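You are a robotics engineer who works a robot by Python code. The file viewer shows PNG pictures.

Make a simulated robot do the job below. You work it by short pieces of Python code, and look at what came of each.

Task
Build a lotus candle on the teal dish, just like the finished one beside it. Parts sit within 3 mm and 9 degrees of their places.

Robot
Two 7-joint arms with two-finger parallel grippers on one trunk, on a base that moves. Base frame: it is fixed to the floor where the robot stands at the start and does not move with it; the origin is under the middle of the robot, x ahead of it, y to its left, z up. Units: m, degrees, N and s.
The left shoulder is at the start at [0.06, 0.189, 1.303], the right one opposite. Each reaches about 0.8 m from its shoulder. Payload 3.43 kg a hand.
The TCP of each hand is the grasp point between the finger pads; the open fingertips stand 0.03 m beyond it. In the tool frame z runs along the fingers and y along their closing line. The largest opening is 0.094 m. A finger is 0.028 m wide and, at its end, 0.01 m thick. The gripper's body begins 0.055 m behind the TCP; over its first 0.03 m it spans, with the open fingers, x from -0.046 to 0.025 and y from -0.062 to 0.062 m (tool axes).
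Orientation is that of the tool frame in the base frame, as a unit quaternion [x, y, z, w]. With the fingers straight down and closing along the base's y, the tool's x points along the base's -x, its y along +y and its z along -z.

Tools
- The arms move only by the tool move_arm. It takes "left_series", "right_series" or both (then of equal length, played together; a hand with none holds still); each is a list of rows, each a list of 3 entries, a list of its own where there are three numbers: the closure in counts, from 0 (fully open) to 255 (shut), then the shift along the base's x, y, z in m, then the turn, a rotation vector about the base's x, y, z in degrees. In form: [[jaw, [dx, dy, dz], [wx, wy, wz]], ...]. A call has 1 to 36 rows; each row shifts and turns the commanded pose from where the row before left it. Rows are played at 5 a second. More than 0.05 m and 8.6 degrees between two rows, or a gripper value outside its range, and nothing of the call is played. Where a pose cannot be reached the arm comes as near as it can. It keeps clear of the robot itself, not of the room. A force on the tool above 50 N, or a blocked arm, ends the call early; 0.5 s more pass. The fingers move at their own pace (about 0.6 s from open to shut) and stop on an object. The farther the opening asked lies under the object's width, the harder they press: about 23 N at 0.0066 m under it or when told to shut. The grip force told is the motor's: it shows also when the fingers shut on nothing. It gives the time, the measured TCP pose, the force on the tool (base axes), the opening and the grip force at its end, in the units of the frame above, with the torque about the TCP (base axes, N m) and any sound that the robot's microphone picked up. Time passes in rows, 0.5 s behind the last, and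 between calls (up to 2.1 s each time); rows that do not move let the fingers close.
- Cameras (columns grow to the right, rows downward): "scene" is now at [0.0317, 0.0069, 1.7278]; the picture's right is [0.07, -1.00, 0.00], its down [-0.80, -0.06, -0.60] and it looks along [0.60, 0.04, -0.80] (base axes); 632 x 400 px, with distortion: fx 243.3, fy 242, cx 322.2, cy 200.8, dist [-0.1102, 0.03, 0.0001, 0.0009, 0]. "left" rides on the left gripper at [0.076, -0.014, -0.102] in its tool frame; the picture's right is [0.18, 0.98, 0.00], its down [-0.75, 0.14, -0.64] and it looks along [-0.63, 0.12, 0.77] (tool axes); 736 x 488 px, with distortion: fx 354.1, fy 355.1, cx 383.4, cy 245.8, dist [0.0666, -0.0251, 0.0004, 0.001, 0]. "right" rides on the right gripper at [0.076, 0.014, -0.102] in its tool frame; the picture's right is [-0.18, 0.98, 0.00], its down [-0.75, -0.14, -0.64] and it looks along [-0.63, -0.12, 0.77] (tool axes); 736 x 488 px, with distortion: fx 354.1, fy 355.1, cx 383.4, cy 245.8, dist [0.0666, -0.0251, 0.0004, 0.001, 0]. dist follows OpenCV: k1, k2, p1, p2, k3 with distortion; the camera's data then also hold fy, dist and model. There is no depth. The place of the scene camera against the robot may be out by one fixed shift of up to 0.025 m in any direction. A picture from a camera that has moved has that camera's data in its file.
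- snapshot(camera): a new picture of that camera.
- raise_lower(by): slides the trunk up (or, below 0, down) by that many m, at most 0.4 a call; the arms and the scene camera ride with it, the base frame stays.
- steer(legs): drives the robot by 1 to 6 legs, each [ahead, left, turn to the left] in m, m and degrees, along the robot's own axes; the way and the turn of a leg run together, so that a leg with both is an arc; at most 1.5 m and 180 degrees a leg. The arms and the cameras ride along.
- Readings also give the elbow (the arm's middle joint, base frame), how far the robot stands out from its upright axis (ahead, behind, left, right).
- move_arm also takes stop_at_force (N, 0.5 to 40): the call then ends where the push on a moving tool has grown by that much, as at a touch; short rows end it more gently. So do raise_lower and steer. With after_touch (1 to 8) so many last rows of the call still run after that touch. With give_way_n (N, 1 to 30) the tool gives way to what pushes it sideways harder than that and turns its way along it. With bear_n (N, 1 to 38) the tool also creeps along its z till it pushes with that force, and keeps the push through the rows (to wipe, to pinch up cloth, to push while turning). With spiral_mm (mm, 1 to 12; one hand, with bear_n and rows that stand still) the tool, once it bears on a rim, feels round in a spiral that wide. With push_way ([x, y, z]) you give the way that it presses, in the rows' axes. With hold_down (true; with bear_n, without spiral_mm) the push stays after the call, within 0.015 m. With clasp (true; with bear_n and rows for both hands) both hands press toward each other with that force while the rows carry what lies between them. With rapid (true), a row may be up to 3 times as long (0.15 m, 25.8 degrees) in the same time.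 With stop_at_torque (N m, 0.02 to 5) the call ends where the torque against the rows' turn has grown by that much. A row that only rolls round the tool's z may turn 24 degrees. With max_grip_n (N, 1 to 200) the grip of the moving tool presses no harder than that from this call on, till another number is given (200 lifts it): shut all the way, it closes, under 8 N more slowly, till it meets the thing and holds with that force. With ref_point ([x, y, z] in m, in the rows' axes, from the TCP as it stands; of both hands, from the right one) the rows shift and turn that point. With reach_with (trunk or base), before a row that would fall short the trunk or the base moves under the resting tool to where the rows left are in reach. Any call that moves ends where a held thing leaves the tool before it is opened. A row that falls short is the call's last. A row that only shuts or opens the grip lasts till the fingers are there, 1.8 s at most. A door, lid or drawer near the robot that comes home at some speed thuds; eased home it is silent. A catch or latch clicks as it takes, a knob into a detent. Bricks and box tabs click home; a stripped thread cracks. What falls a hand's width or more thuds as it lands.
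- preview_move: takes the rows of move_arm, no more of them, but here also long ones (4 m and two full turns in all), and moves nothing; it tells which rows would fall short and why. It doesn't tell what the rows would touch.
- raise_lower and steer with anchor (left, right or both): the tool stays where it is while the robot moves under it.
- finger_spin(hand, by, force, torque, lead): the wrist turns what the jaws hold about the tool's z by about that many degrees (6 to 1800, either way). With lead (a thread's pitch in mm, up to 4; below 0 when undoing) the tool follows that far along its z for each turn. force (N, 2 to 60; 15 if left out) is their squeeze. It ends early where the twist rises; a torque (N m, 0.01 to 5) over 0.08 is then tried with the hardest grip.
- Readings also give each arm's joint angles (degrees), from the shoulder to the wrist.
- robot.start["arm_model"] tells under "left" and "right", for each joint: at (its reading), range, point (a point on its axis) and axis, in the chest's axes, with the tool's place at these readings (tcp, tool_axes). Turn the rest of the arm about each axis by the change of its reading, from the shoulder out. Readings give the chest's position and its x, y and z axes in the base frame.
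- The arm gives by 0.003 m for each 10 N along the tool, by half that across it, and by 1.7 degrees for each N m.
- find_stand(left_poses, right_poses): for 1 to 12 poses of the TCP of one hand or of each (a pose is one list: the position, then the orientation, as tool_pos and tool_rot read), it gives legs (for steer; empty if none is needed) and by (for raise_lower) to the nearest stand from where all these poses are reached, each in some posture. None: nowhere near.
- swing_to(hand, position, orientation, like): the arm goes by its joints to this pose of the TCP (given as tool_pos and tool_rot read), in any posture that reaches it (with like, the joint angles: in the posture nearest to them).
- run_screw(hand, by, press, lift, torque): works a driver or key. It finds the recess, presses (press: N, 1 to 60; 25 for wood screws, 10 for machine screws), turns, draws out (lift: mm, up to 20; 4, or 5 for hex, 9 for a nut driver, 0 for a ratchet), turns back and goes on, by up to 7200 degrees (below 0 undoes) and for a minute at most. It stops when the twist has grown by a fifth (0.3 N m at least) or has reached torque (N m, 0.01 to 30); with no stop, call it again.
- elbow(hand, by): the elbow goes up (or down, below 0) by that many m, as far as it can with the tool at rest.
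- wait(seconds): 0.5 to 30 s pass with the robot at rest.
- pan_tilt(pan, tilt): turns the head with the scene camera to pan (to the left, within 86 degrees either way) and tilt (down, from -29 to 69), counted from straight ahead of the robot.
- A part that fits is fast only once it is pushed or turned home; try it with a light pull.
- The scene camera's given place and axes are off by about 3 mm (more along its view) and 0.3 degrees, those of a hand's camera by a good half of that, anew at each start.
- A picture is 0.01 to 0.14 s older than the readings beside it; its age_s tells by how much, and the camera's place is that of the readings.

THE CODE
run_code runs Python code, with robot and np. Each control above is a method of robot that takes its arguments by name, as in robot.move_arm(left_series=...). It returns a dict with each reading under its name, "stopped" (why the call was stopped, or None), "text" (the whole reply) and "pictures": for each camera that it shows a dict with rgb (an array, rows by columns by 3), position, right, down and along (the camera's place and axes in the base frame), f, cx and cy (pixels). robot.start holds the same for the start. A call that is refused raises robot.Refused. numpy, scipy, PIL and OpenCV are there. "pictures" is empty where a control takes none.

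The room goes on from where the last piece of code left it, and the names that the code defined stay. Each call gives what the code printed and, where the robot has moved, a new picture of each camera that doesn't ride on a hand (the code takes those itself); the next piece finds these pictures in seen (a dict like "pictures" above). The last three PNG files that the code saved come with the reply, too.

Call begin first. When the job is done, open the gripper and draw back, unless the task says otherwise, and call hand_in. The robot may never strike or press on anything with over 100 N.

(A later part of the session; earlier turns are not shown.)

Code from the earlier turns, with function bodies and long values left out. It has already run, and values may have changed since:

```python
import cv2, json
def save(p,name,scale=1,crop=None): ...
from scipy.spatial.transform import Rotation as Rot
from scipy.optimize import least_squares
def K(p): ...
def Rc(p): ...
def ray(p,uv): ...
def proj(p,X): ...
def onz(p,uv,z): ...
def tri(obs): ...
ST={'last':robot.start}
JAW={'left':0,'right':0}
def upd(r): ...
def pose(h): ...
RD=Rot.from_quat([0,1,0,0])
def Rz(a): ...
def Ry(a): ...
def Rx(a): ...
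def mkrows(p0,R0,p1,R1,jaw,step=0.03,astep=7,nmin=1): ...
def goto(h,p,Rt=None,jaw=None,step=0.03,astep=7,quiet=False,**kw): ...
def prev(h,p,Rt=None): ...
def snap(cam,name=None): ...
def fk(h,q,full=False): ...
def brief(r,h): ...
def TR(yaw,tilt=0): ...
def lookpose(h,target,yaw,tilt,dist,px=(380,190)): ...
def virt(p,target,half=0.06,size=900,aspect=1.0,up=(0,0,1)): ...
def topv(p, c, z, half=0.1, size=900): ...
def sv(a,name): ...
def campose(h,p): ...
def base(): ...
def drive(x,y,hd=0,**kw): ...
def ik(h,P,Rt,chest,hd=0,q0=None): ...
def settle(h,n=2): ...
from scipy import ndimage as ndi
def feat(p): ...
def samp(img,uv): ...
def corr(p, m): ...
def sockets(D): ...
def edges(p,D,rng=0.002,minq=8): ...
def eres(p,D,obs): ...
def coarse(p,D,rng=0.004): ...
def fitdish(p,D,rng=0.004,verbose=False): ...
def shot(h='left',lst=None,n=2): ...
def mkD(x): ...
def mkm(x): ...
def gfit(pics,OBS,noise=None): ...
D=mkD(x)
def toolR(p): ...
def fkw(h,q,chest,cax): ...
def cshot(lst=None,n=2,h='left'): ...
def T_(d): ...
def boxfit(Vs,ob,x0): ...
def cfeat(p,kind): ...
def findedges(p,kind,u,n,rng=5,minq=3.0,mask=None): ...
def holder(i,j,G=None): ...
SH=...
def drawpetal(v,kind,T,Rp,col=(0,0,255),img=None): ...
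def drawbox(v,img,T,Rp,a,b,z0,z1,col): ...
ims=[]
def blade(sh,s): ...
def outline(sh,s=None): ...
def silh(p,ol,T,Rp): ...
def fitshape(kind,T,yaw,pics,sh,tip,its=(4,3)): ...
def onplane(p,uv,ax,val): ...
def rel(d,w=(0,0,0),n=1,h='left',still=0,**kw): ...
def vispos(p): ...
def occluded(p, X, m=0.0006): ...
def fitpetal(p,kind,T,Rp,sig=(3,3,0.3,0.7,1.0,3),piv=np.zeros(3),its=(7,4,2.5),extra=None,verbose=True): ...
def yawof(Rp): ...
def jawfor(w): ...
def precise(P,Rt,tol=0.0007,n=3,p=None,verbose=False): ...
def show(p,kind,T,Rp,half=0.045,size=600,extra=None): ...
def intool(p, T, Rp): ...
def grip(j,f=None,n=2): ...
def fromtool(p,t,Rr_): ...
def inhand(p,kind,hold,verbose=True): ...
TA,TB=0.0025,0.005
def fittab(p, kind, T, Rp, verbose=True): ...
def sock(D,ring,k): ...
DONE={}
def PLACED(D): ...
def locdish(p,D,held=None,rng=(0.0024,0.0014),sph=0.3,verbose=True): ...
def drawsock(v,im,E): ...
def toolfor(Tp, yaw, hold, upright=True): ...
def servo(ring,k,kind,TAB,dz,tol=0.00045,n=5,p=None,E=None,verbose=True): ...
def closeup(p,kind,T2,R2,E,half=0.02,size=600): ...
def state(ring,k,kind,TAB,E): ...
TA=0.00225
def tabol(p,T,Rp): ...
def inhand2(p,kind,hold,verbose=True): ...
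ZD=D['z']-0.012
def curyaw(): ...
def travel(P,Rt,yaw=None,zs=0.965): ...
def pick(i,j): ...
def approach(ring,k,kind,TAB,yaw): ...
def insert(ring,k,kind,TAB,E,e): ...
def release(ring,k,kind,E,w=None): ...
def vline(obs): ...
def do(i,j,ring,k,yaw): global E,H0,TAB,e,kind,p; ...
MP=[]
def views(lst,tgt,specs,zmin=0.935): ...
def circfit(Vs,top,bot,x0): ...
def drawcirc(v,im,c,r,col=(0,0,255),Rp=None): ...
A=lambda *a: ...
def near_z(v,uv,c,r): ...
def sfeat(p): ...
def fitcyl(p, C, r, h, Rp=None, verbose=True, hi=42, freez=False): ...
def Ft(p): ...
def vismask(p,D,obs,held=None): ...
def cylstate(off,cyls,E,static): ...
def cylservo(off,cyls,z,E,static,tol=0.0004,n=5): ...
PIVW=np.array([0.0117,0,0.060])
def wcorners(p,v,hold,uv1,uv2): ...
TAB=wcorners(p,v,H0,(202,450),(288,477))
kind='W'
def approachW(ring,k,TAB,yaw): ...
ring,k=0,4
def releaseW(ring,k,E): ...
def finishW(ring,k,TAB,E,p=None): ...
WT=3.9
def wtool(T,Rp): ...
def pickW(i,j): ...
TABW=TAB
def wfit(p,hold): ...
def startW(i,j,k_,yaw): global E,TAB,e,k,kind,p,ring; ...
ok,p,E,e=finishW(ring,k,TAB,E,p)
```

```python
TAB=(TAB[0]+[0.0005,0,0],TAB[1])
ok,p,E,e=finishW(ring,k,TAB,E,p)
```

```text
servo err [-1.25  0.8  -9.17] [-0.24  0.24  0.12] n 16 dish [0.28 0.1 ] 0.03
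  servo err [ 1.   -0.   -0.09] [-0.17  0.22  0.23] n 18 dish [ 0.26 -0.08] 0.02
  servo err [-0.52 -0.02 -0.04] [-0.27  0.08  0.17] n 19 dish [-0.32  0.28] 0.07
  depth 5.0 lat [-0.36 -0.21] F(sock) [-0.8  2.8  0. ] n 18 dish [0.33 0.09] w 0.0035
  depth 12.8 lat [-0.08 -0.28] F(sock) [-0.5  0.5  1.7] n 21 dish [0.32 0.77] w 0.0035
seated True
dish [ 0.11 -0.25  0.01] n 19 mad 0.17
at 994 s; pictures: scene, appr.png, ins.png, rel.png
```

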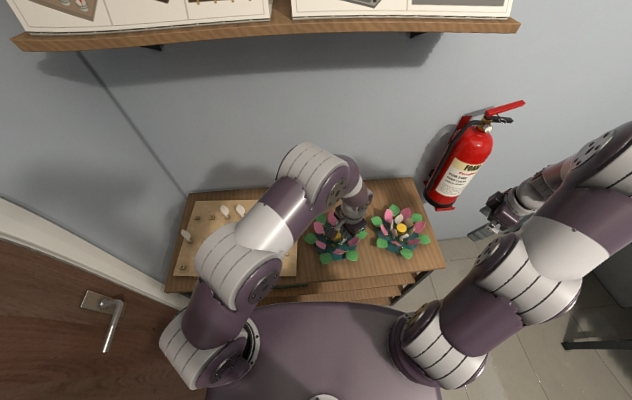

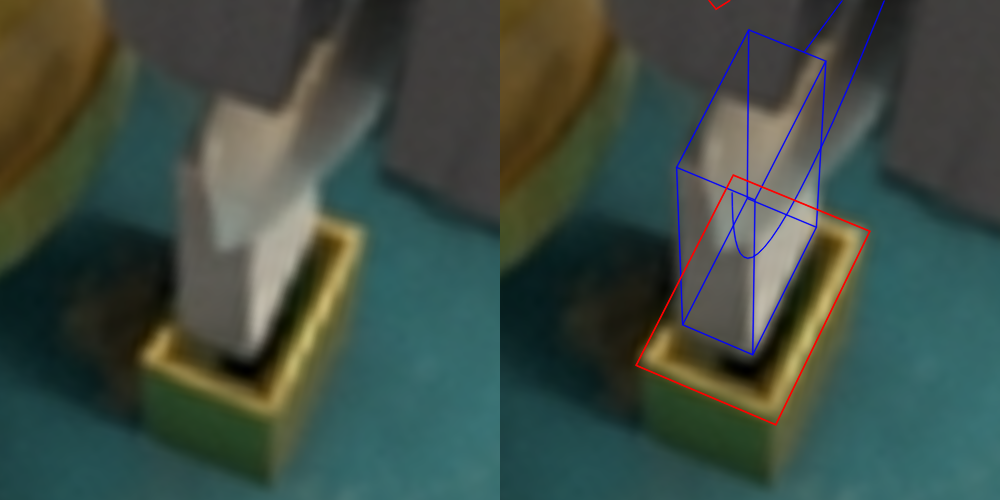

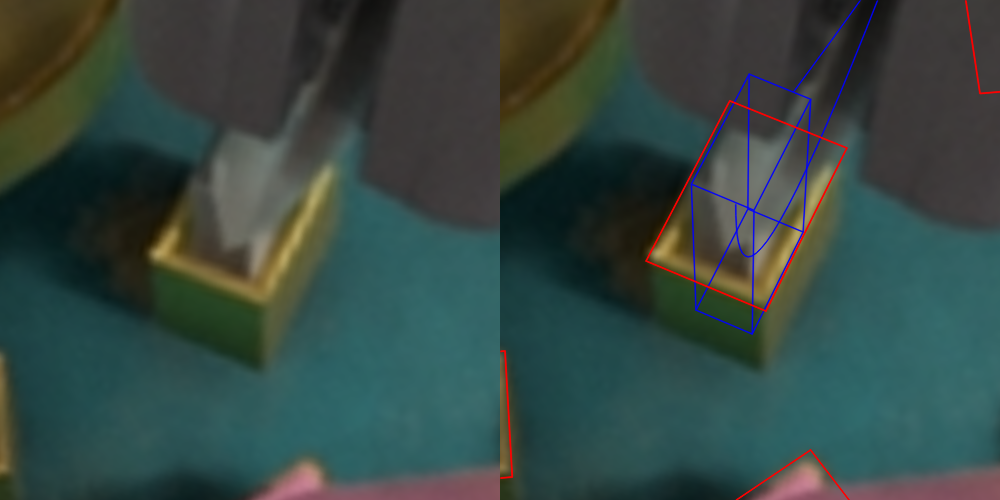

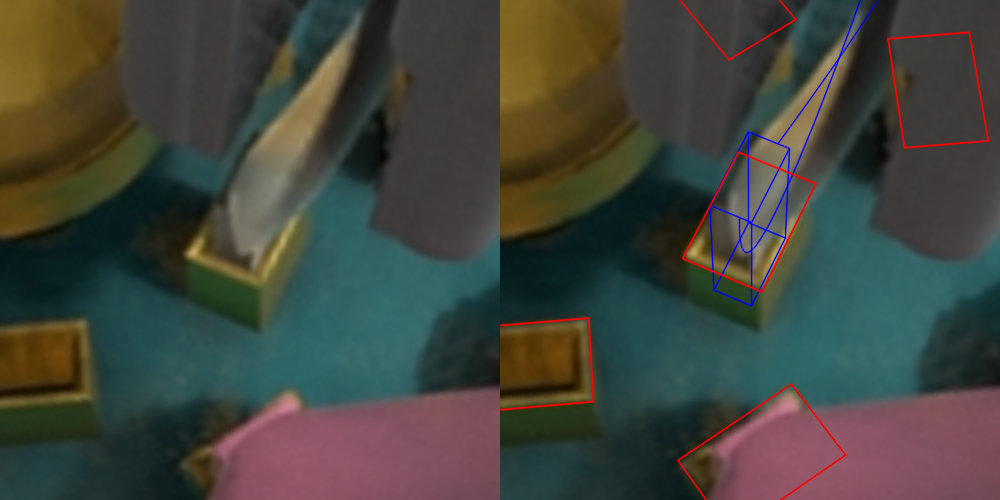

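```python
startW(2,2,0,126)
```

```text
left t 998.9 pos [0.8058 0.1883 0.9635] F [-1.1, 0.1, -1.3] w 0.0134 g 0.1 J [15.3, 66.6, 6.6, 57.3, -1.0, 52.9, 77.2]  
left t 1009.7 pos [0.8003 0.1852 0.8965] F [0.0, 0.1, -0.2] w 0.0034 g 22.6 J [15.2, 75.4, 7.4, 51.9, -1.2, 49.1, 77.4]  
H0 [  0.8    6.9  -85.48]
left t 1016.5 pos [ 0.7267 -0.1667  0.9899] F [0.8, -0.3, -0.5] w 0.0034 g 22.7 J [-25.2, 49.8, 15.3, 74.7, 4.5, 42.0, 148.1]  
  servo err [  0.04   2.13 -19.35] [ 0.13  0.26 -0.17] n 12 dish [-0.08 -0.57] 0.0
  servo err [0.31 0.69 1.2 ] [ 0.07  0.21 -0.18] n 15 dish [ 0.27 -0.73] 0.11
  servo err [  0.31   0.69 -16.8 ] [ 0.07  0.21 -0.18] n 15 dish [ 0.27 -0.73] 0.12
  servo err [ 0.17  0.2  -1.36] [ 0.15  0.25 -0.2 ] n 11 dish [-0.2  -0.82] 0.05
  servo err [ 0.31  0.15 -0.02] [ 0.13  0.25 -0.24] n 10 dish [ 0.28 -0.62] 0.09
wfit [-0.14  0.37 -0.73  0.82] 6 6 6 [ -0.07   7.4  -85.43]
at 1022 s; pictures: scene, pick.png, a.png
```

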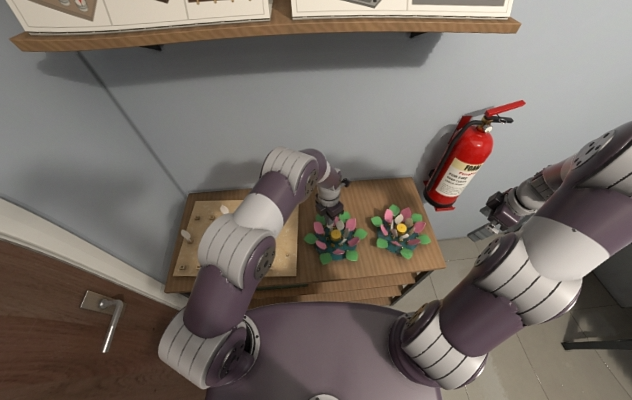

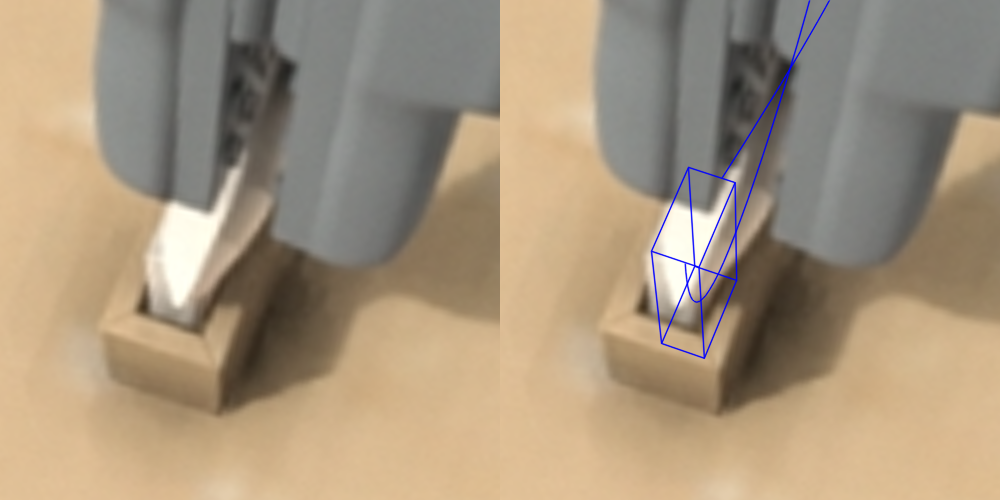

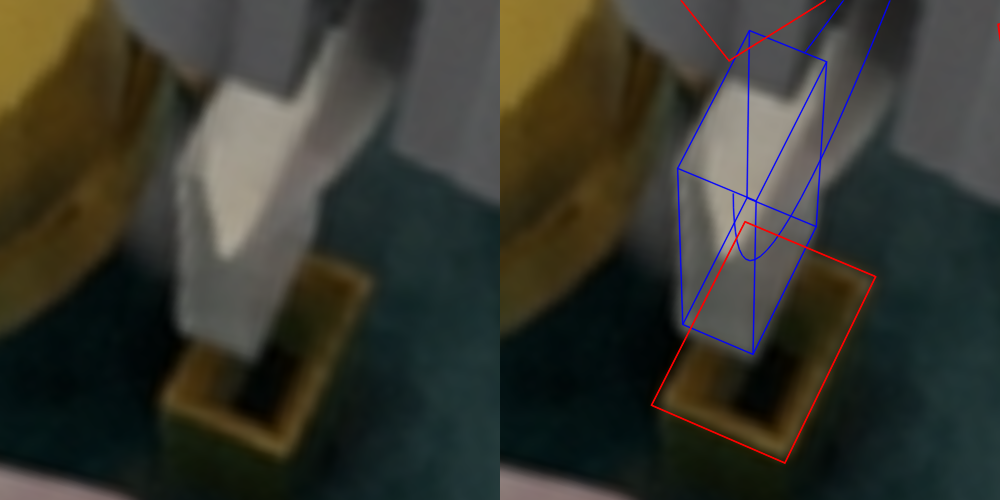

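```python
ok,p,E,e=finishW(ring,k,TAB,E,p)
if ok:
    travel([0.68,0.02,0.98],TR(91),91,zs=0.98)
    drive(0.236,-0.06)
```

```text
servo err [ 0.09  1.1  -9.6 ] [ 0.47  0.04 -0.23] n 10 dish [ 0.28 -0.62] 0.09
  servo err [-0.08 -0.36 -0.45] [ 0.47  0.05 -0.18] n 9 dish [-0.31 -0.52] -0.03
  depth 6.1 lat [-0.26 -0.8 ] F(sock) [ 0.6 -0.5 -0.4] n 10 dish [-0.55 -0.19] w 0.0034
  depth 13.1 lat [-0.1  -0.37] F(sock) [-0.5 -0.4  1.7] n 9 dish [ 0.29 -0.77] w 0.0034
seated True
dish [-0.02  0.05 -0.04] n 9 mad 0.07
left t 1034.7 pos [0.6786 0.0189 0.9799] F [-0.5, -0.9, -0.1] w 0.0125 g 0.0 J [-4.2, 34.6, 25.3, 97.7, 0.0, 22.4, 95.1]  
base [0.2384, -0.0611, -0.2] chest [0.2392, -0.06, 1.2411]
at 1036 s; pictures: scene, appr.png, ins.png, rel.png
```

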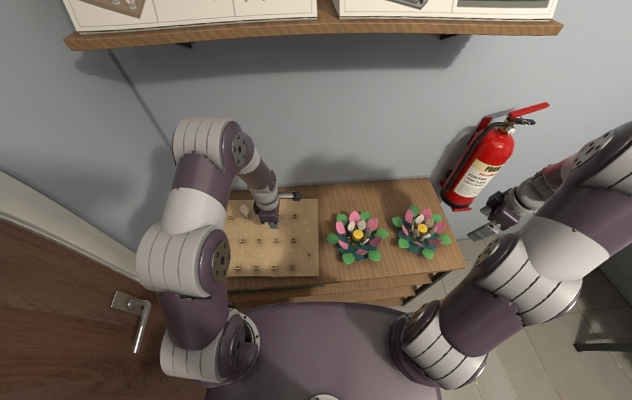

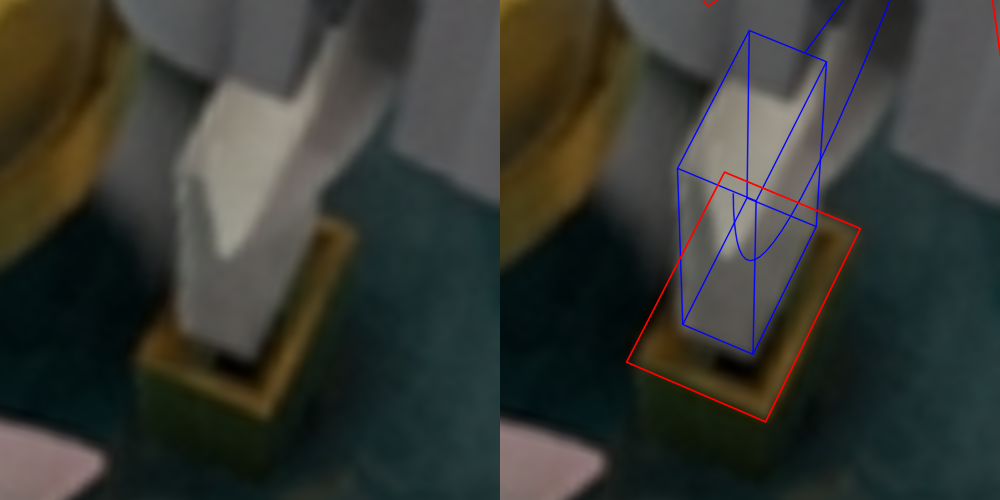

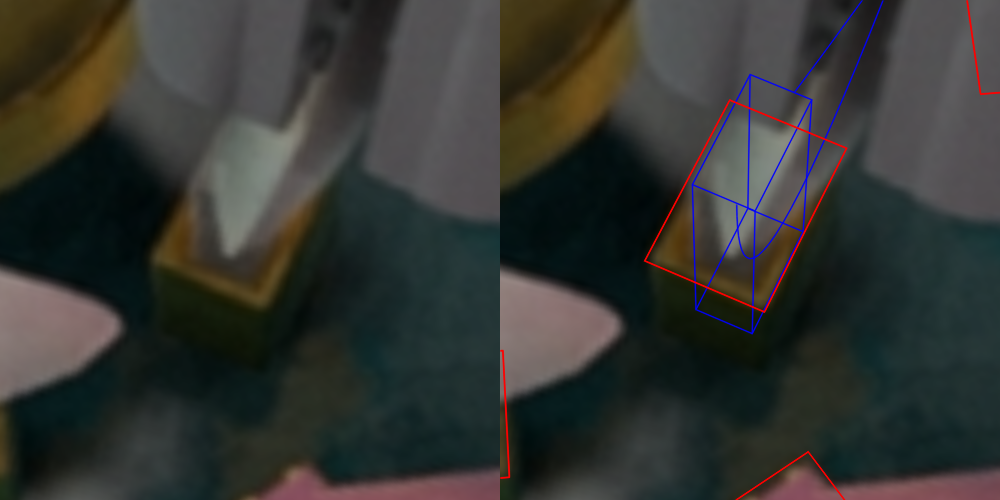

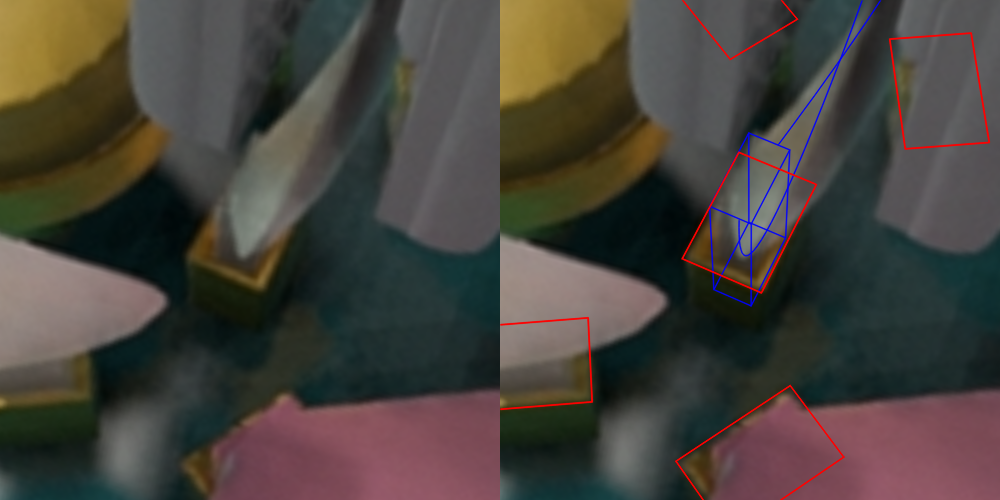

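```python
startW(2,3,2,-114)
```

```text
left t 1038.1 pos [0.8034 0.2501 0.9647] F [0.2, 0.3, 0.0] w 0.0134 g 0.0 J [13.5, 63.9, 8.9, 59.4, -0.8, 51.3, 78.1]  
left t 1047.4 pos [0.8003 0.2523 0.8956] F [0.7, -0.3, 1.9] w 0.0035 g 22.6 J [13.6, 74.3, 8.8, 52.1, -1.9, 48.8, 78.8]  
H0 [ -0.71   7.13 -84.25]
left t 1056.7 pos [ 0.6477 -0.1772  0.9918] F [-1.0, -0.8, -0.5] w 0.0035 g 22.9 J [-41.6, 42.6, 20.6, 81.6, -2.3, 31.7, -69.7]  
  servo err [  1.52  -1.75 -20.03] [-0.15 -0.18  0.28] n 16 dish [-0.27  0.63] 0.1
  servo err [0.02 0.22 2.01] [-0.12 -0.1   0.46] n 14 dish [0.16 0.22] 0.33
  servo err [-0.22 -0.36 -1.78] [-0.2  -0.13  0.64] n 17 dish [0.75 0.58] 0.57
  servo err [ -0.21  -0.37 -19.78] [-0.2  -0.13  0.7 ] n 17 dish [0.77 0.6 ] 0.63
  servo err [-0.78  0.87  1.87] [-0.11 -0.08  0.7 ] n 13 dish [1.54 0.66] 0.58
  servo err [ 0.18 -0.11 -0.38] [-0.13 -0.13  0.29] n 15 dish [1.11 0.09] 0.15
wfit [-0.11 -1.41 -1.76 -1.43] 5 1 6 [ -2.6    5.51 -84.42]
at 1064 s; pictures: scene, pick.png, a.png
```

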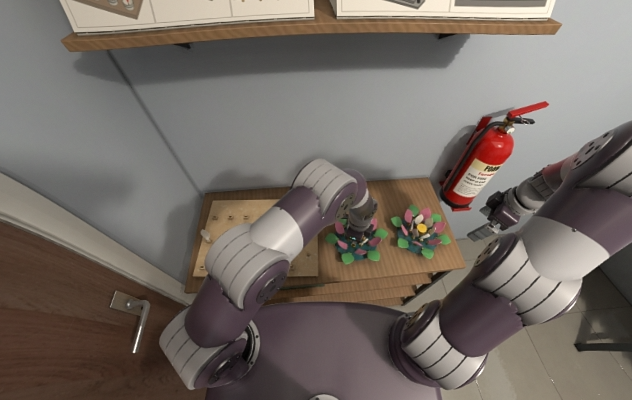

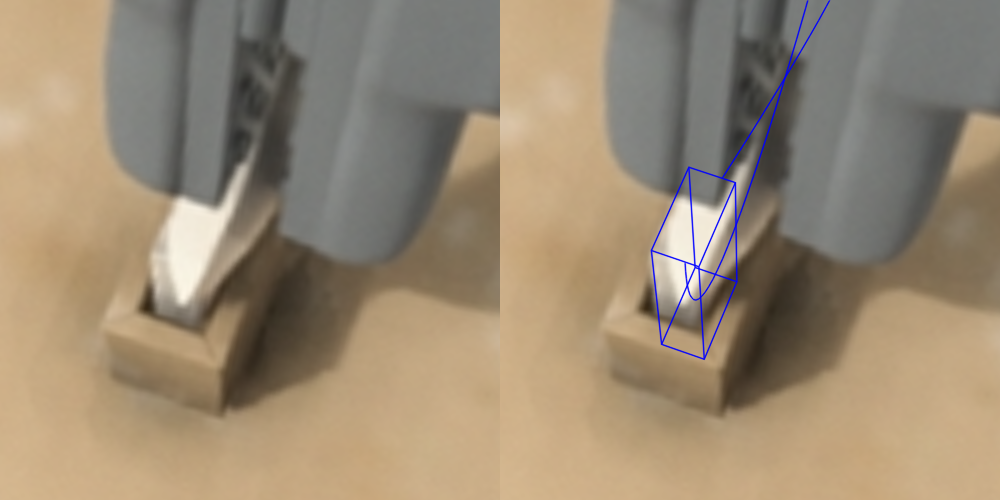

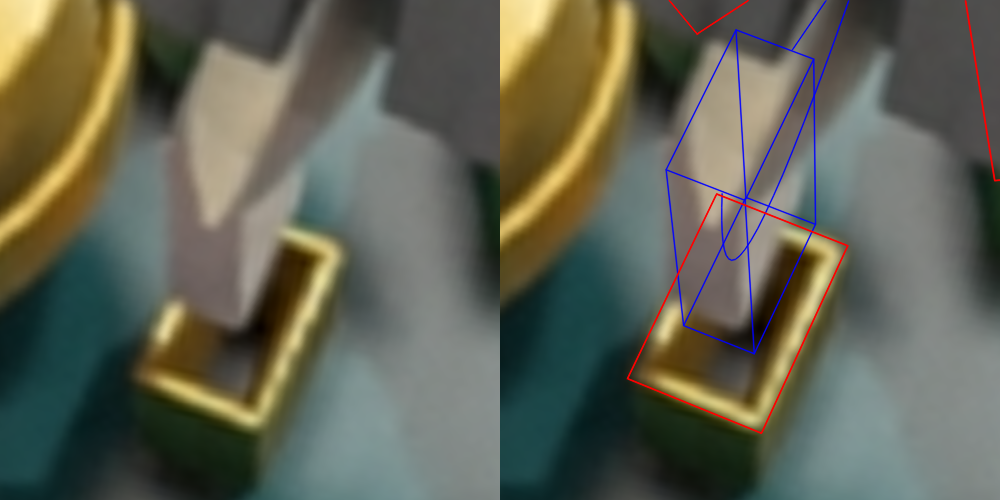

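```python
v=virt(p,fromtool(p,*TAB)[0]+[0,0,0.004],0.016,500)
TAB=wcorners(p,v,(np.array([-0.00071,0.0070,-0.08425]),TABW[1]),(171,301),(239,329))
E=dict(E); E['ph']=D['ph']
p,E,e=servo(ring,k,'W',TAB,0.0035,p=p,E=E,tol=0.0005,n=4)
sv(closeup(p,'W',*fromtool(p,*TAB),E,half=0.016,size=600),'a.png')
```

```text
wcorners [-0.23 -0.05 -0.51] [ 0.8  0.2 -0.7 -0.5 -0.6 -0.9] [ -1.47   6.95 -84.26] [-0.27 -3.94 -0.23]
  servo err [-0.08 -0.79 -8.87] [-0.36 -0.08  0.31] n 15 dish [1.12 0.13] 0.17
  servo err [ 0.14 -0.88 -0.88] [-0.47 -0.1   0.28] n 15 dish [0.5  0.19] 0.08
  servo err [1.16 0.02 0.13] [-0.41 -0.18  0.38] n 14 dish [-0.33  0.45] 0.25
  servo err [ 0.35 -0.29 -1.86] [-0.34 -0.14  0.53] n 14 dish [ 0.42 -0.16] 0.37
  servo err [ 0.41 -0.24  0.27] [-0.35 -0.24  0.29] n 15 dish [0.19 0.09] 0.22
at 1068 s; pictures: scene, a.png
```

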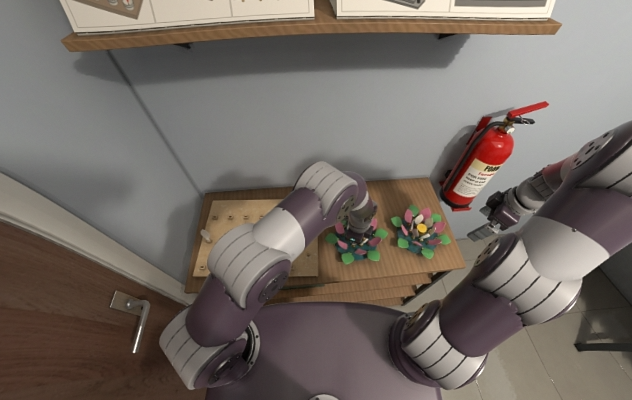

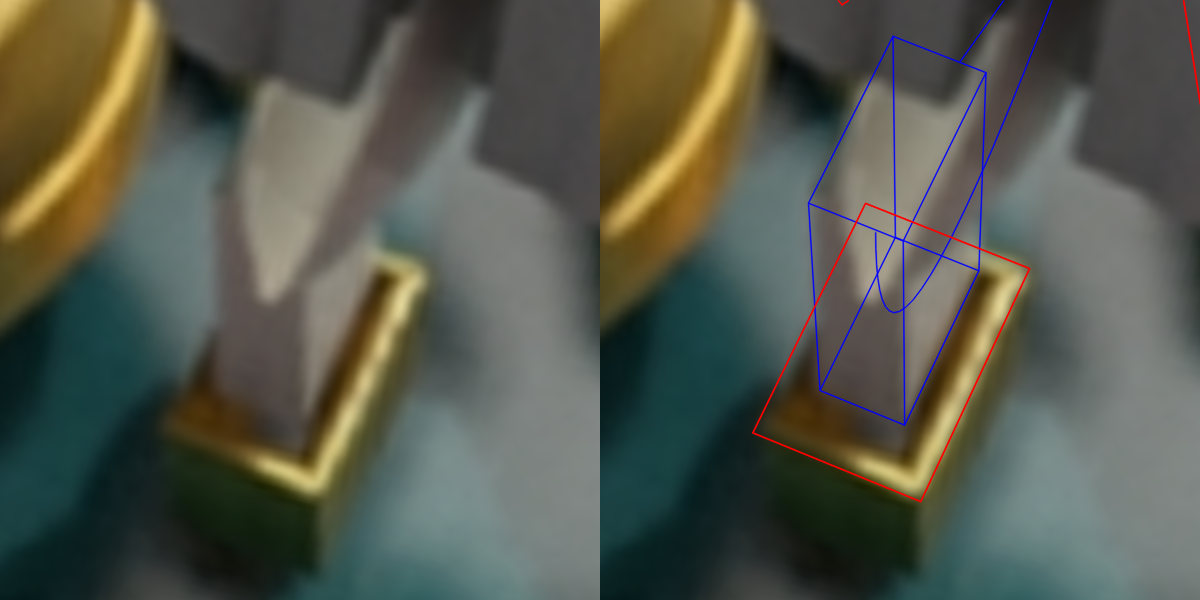

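```python
ok,p,E,e=insert(ring,k,'W',TAB,E,e*np.array([1.6,1.6,1])); print('seated',ok)
if ok:
    releaseW(ring,k,E)
    travel([0.66,0.2,0.975],TR(91),91,zs=0.975)
    TAB=pickW(1,5); TAB0=TAB; ring,k=0,1
    travel([0.68,0.2,0.993],TR(40),40,zs=0.993)
    p,E,e=approachW(0,k,TAB,-174); TAB=wfit(p,TAB)
    sv(closeup(p,'W',*fromtool(p,*TAB),E,half=0.016,size=500),'a.png')
```

```text
depth 0.8 lat [0.09 0.63] F(sock) [ 0.3 -0.2  0.9] n 13 dish [ 0.55 -0.23] w 0.0035
seated False
at 1070 s; pictures: scene, ins.png
```

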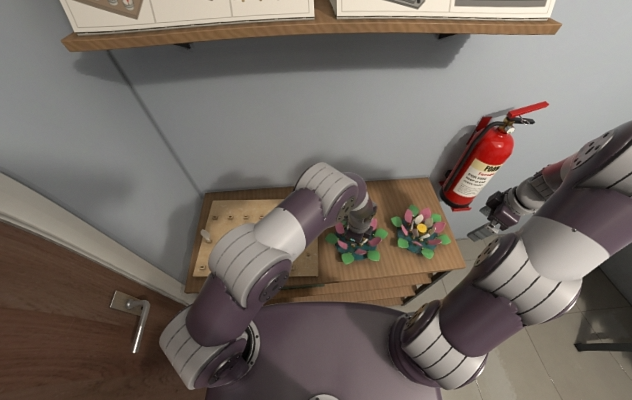

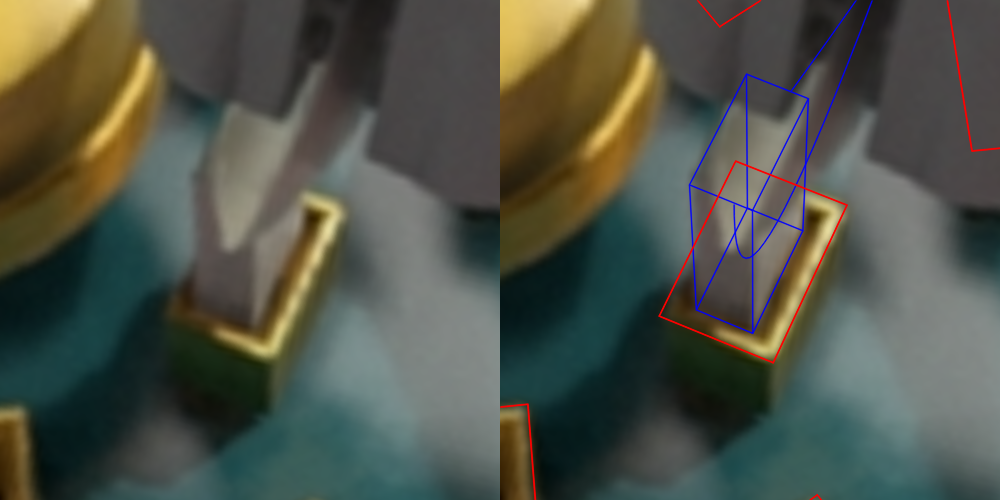

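```python
az=sock(E,ring,k)[1]
rel(Rz(az).apply([0,0.0007,0.0012])); p,E,e,F=state(ring,k,'W',TAB,E)
e2=e+Rz(az).apply([0,0.0002,0]); e2[2]=e[2]+0.0025
ok,p,E,e=insert(ring,k,'W',TAB,E,e2); print('seated',ok)
if ok: releaseW(ring,k,E)
```

```text
depth -0.6 lat [0.48 0.39] F(sock) [ 0.5 -0.6  0.1] n 14 dish [ 0.23 -0.03] w 0.0035
  depth 1.8 lat [0.18 0.29] F(sock) [ 1.  -0.5 -1.3] n 15 dish [0.96 0.05] w 0.0035
seated False
at 1074 s; pictures: scene, ins.png
```

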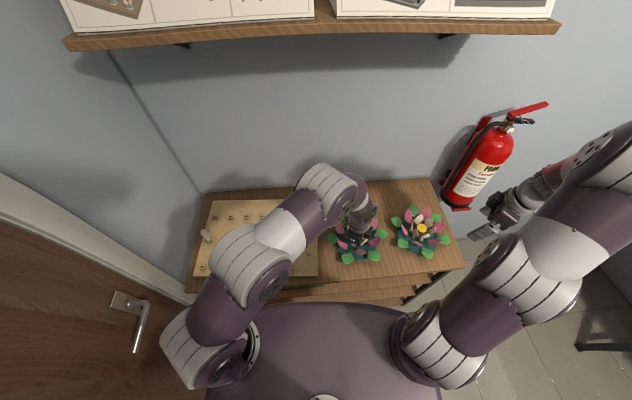

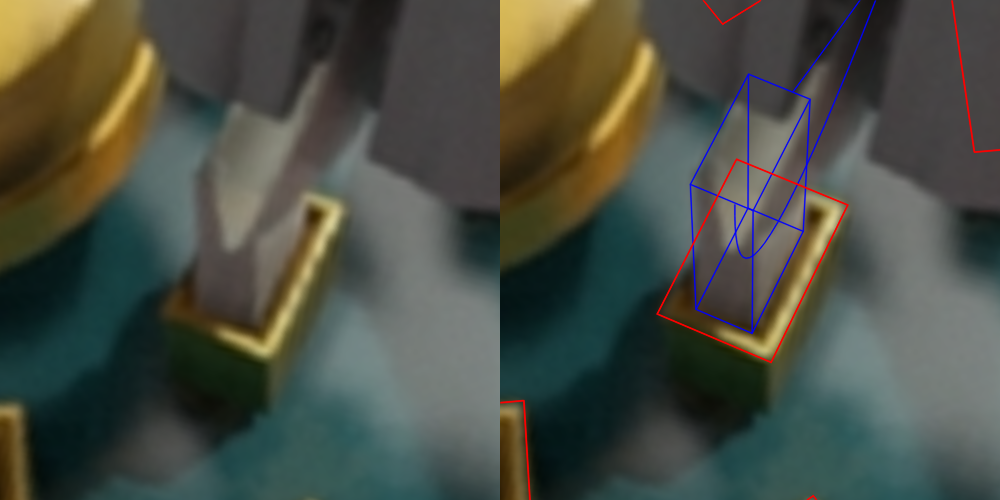

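```python
r=rel(Rz(az).apply([0.0004,0.0,-0.004]),n=4,stop_at_force=5); brief(r,'left')
p,E,e,F=state(ring,k,'W',TAB,E); print(ST['last']['left_wrist_torque'])
sv(closeup(p,'W',*fromtool(p,*TAB),E,half=0.016,size=600),'a.png')
```

```text
left t 1075.2 pos [ 0.649  -0.177   0.9063] F [-2.7, 1.5, 1.4] w 0.0036 g 23.5 J [-41.3, 54.7, 22.8, 74.3, -2.9, 24.8, -69.9]  
  depth 4.8 lat [ 0.3  -0.07] F(sock) [2.4 0.6 0.6] n 10 dish [0.37 0.18] w 0.0036
[0.06, 0.15, -0.02]
at 1076 s; pictures: scene, a.png
```

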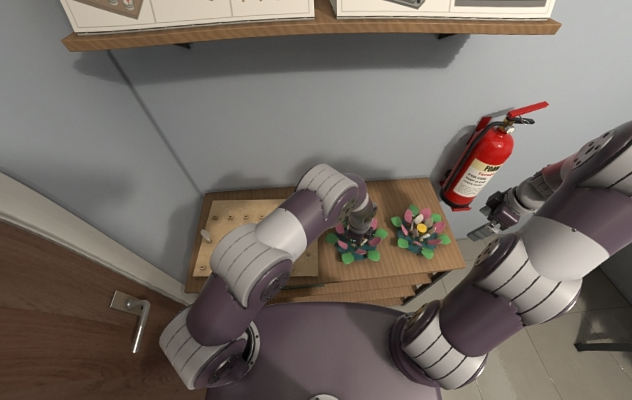

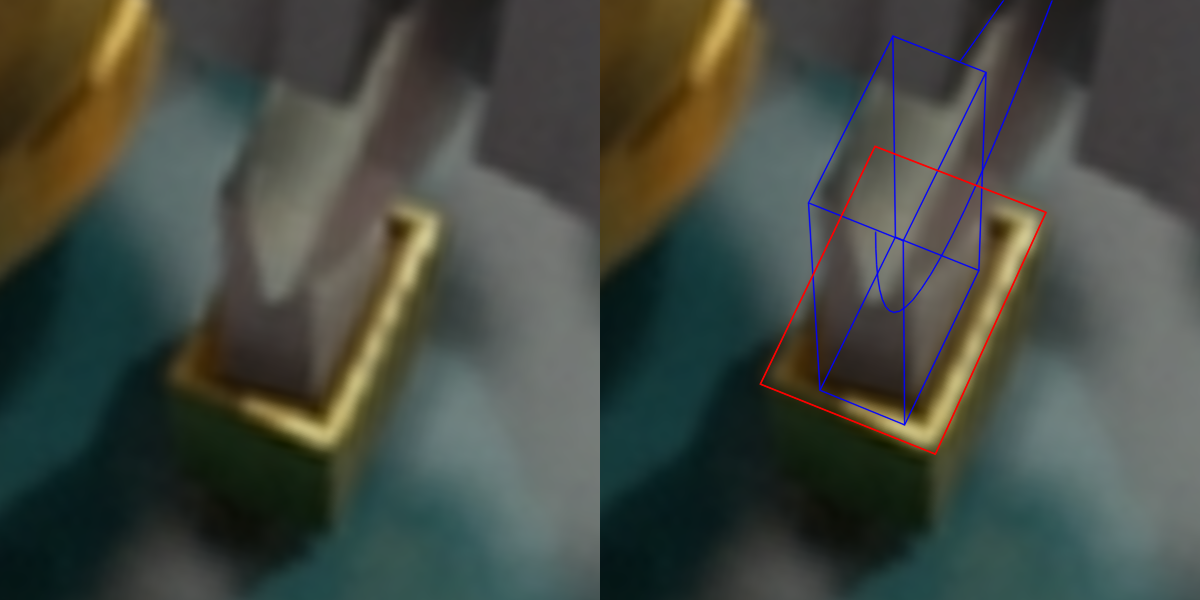

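```python
for it in range(4):
    G=F.copy(); G[np.abs(G)<0.9]=0
    r=rel([G[0]*0.00025,G[1]*0.00025,-(0.0132-e[2])],n=5,stop_at_force=4)
    p,E,e,F=state(ring,k,'W',TAB,E)
    if e[2]>0.0116: break
ok=e[2]>0.0113; print('seated',ok)
if ok:
    releaseW(ring,k,E)
    travel([0.66,0.2,0.975],TR(91),91,zs=0.975)
    TAB=pickW(1,5); TAB0=TAB; ring,k=0,1
    travel([0.68,0.2,0.993],TR(40),40,zs=0.993)
    p,E,e=approachW(0,k,TAB,-174); TAB=wfit(p,TAB)
    sv(closeup(p,'W',*fromtool(p,*TAB),E,half=0.016,size=500),'a.png')
```

```text
depth 12.5 lat [ 0.01 -0.28] F(sock) [-0.  -3.7  0.2] n 14 dish [0.97 0.32] w 0.0033
seated True
dish [-0.93 -0.29 -0.15] n 14 mad 0.13
left t 1089.0 pos [0.6609 0.1972 0.9773] F [0.5, -0.4, -1.2] w 0.0125 g 0.2 J [11.3, 30.9, 31.0, 97.0, 0.4, 21.1, 79.1]  
left t 1091.6 pos [0.6963 0.3829 0.9612] F [0.3, -0.4, -0.1] w 0.0132 g 0.0 J [32.0, 52.0, 19.2, 70.5, -2.9, 41.4, 61.7]  
left t 1100.5 pos [0.6896 0.3841 0.8962] F [0.7, -0.2, -0.2] w 0.0037 g 23.1 J [32.6, 60.5, 20.7, 65.9, -3.0, 36.2, 61.0]  
H0 [ -0.8    7.14 -85.04]
left t 1106.0 pos [0.6785 0.1989 0.9953] F [-0.6, 0.3, -0.2] w 0.0037 g 23.4 J [11.0, 30.3, 29.5, 94.2, 0.4, 25.8, 28.9]  
left t 1112.2 pos [ 0.684  -0.1462  0.9895] F [-1.4, 0.5, -0.5] w 0.0037 g 23.5 J [-33.9, 43.1, 23.8, 75.3, 5.6, 35.1, -144.5]  
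  servo err [ -1.36   0.26 -20.  ] [-0.41 -0.07  0.46] n 12 dish [ 0.27 -0.21] 0.27
  servo err [2.34 0.14 0.05] [-0.37  0.    0.26] n 17 dish [ 0.36 -0.62] 0.04
  servo err [ 0.29  0.03 -0.56] [-0.46 -0.01  0.33] n 16 dish [ 0.47 -0.17] 0.07
  servo err [  0.26   0.03 -18.56] [-0.46 -0.01  0.37] n 17 dish [ 0.46 -0.16] 0.11
  servo err [-0.42 -0.24  0.68] [-0.37  0.01  0.34] n 11 dish [ 0.85 -0.09] 0.13
wfit [-0.14 -1.43 -0.43 -1.34] 6 2 6 [ -1.39   5.48 -85.21]
at 1119 s; pictures: scene, rel.png, pick.png, a.png
```

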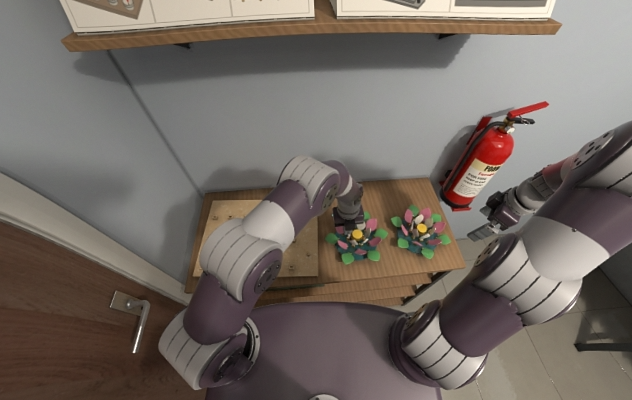

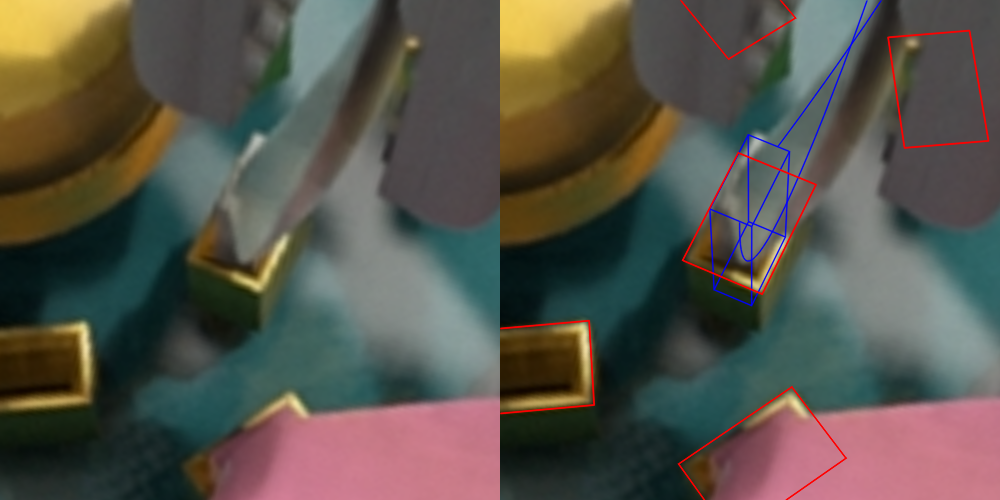

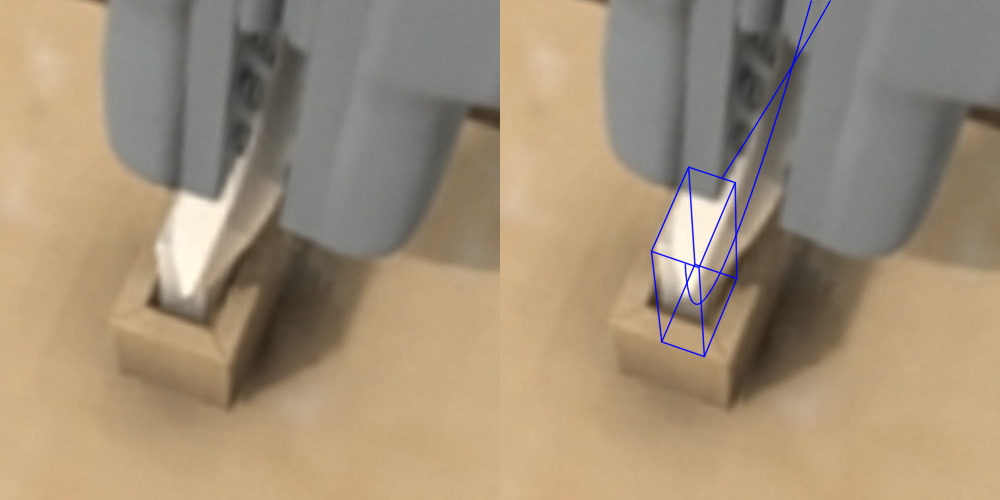

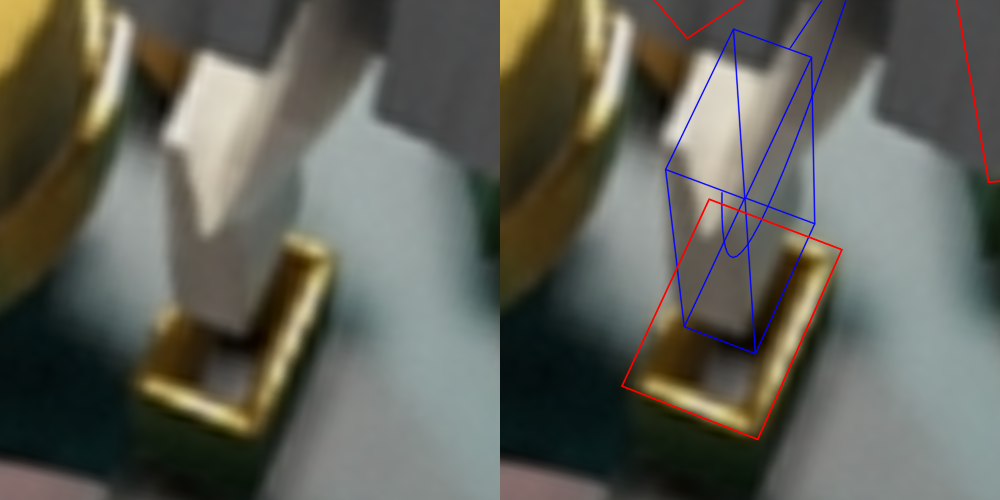

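```python
v=virt(p,fromtool(p,*TAB)[0]+[0,0,0.004],0.016,500)
TAB=wcorners(p,v,TAB0,(176,312),(244,338))
E=dict(E); E['ph']=D['ph']
p,E,e=servo(ring,k,'W',TAB,0.0025,p=p,E=E,tol=0.0004,n=5)
sv(closeup(p,'W',*fromtool(p,*TAB),E,half=0.016,size=600),'a.png')
```

```text
wcorners [ 0.02 -0.55  0.04] [ 0.7  0.2 -0.7 -0.2  0.   0.1] [ -0.74   6.42 -85.11] [-0.02 -4.44 -0.22]
  servo err [-0.29 -0.8  -8.71] [-0.91 -0.06  0.33] n 11 dish [ 0.86 -0.08] 0.12
  servo err [-0.44 -0.19 -0.85] [-0.03 -0.16 -0.31] n 12 dish [ 0.48 -0.09] -0.02
  servo err [-0.26 -0.1   0.85] [-0.09 -0.27 -0.25] n 10 dish [-0.  -0.2] -0.04
at 1121 s; pictures: scene, a.png
```

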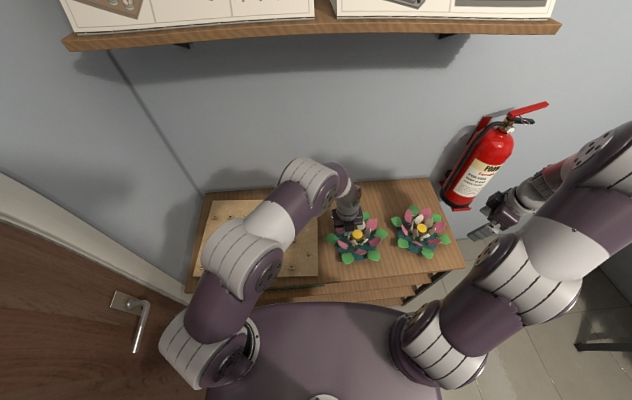

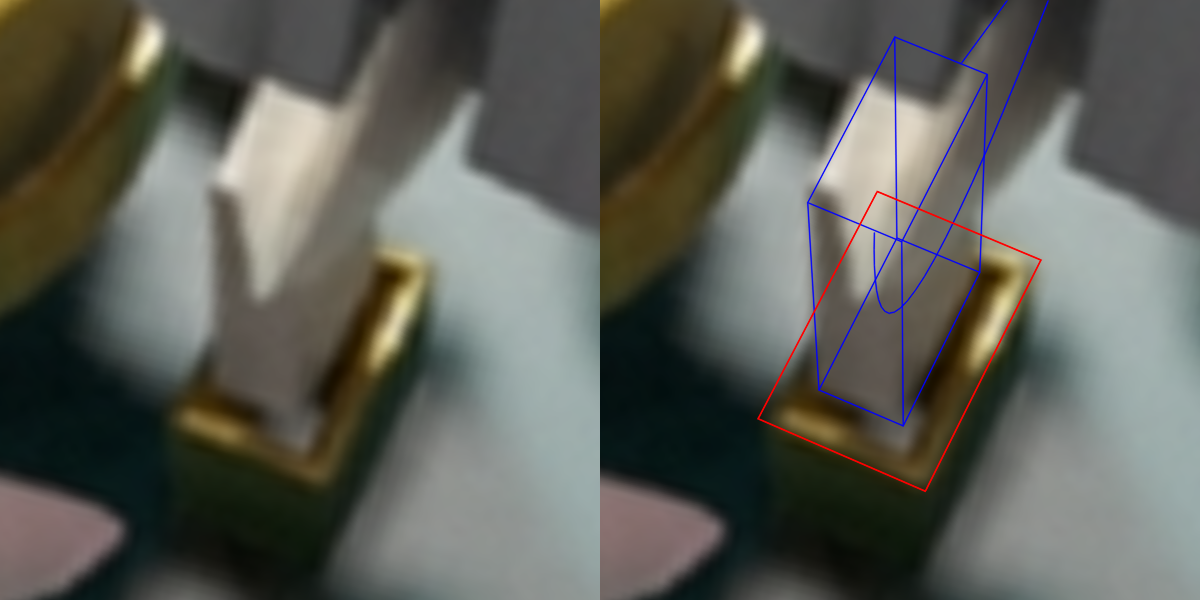

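```python
ok,p,E,e=insert(ring,k,'W',TAB,E,e); print('seated',ok)
if ok: releaseW(ring,k,E)
```

```text
depth 5.8 lat [-0.34 -0.02] F(sock) [-0.3 -0.3  0.5] n 10 dish [0.31 0.22] w 0.0037
  depth 12.4 lat [-0.32  0.05] F(sock) [-1.1 -0.1  0.3] n 9 dish [ 0.07 -0.18] w 0.0037
seated True
dish [ 0.27 -0.37 -0.04] n 8 mad 0.09
at 1130 s; pictures: scene, ins.png, rel.png
```

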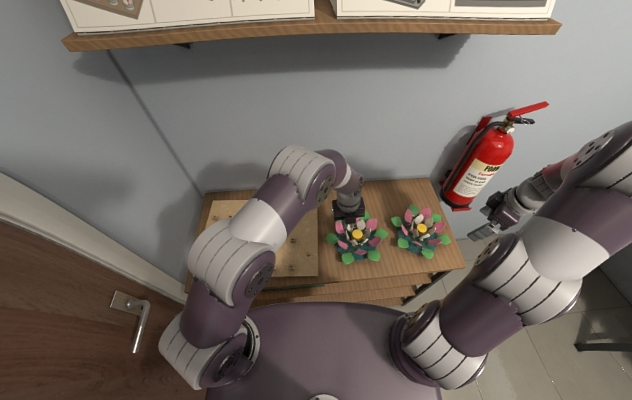

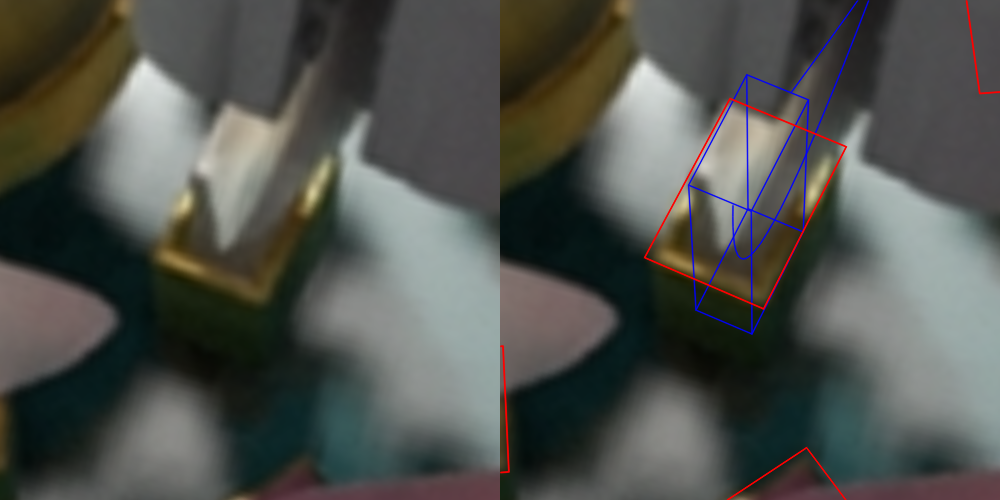

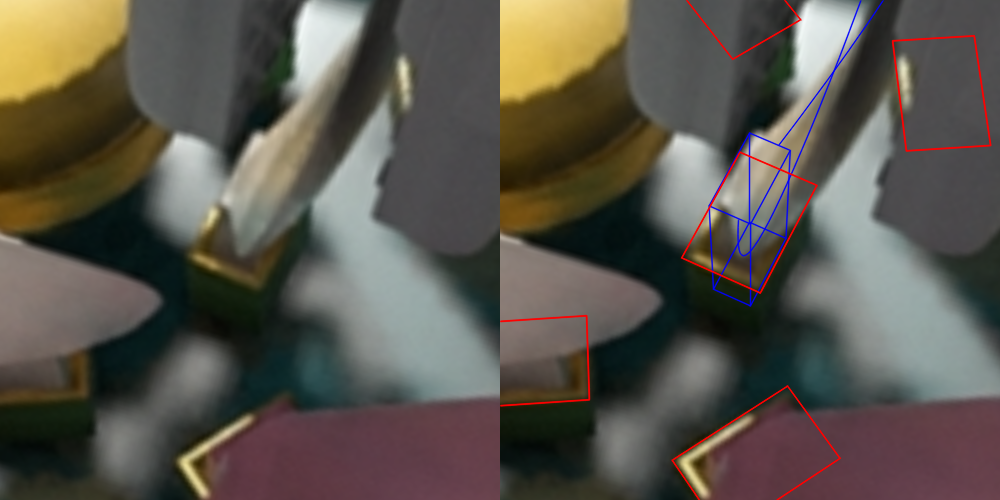

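```python
JAW['left']=0; FP=[]
goto('left',pose('left')[0]+[0,0,0.015],quiet=True)
views(FP,[0.6887,-0.1925,0.85],[(-140,15,0.28),(-84,22,0.27),(-25,28,0.27),(40,22,0.27),(96,15,0.28)],zmin=0.955)
def overlay(p,Dm,half=0.125,size=800):
    v=virt(p,np.r_[Dm['c'],0.85],half,size,0.72); im=v['rgb'].copy()
    for idx,(c,u,vv,a,rg) in enumerate(sockets(Dm)):
        kd='WPG'[rg]; Rp=Rz(a); T=np.r_[c[:2],ZD]; P=outline(SH[kd],np.linspace(0.45,1,16))[0]; P=np.r_[P[:16],P[16:][::-1]]
        cv2.polylines(im,[np.round(proj(v,T+Rp.apply(P))*8).astype(np.int32)],False,(0,0,255),1,cv2.LINE_AA,3)
    drawcirc(v,im,np.r_[Dm['c'],0.8629],0.019,(255,0,0)); return im
DM=dict(D); DM['c']=[0.7121,-0.4425]; DM['ph']=34.3
ims=[overlay(p_,D) for p_ in FP]+[overlay(MP[2],DM)]
sv(np.hstack(ims[:2]),'a.png'); sv(np.hstack(ims[2:4]),'b.png'); sv(np.hstack(ims[4:]),'c.png')
```

```text
left t 1132.4 pos [ 0.7495 -0.1249  0.9682] F [-1.1, -0.2, 0.2] w 0.0939 g 0.0 J [-24.4, 69.0, 0.3, 62.4, 15.1, 55.0, -128.3]  
   >> left hand out of reach, approached as far as the arm can: row 5 (row 5: joint 6 at its end (1 is at the shoulder); short by 0.01 m and 4.0 degrees)
Traceback (most recent call last):
  File "code94", line 4, in <module>
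    views(FP,[0.6887,-0.1925,0.85],[(-140,15,0.28),(-84,22,0.27),(-25,28,0.27),(40,22,0.27),(96,15,0.28)],zmin=0.955)
    ~~~~~^^^^^^^^^^^^^^^^^^^^^^^^^^^^^^^^^^^^^^^^^^^^^^^^^^^^^^^^^^^^^^^^^^^^^^^^^^^^^^^^^^^^^^^^^^^^^^^^^^^^^^^^^^^^
  File "code63", line 7, in views
    travel(P,Rt,yaw,zs=max(0.96,P[2])); goto('left',P,Rt,quiet=True); p=cshot(lst); p['tgt']=tgt
    ~~~~~~^^^^^^^^^^^^^^^^^^^^^^^^^^^^
  File "code46", line 16, in travel
    if r['stopped'] or 'out of reach' in r['text']: brief(r,'left'); raise RuntimeError('travel')
                                                                     ^^^^^^^^^^^^^^^^^^^^^^^^^^^^
RuntimeError: travel
at 1132 s; pictures: scene
```

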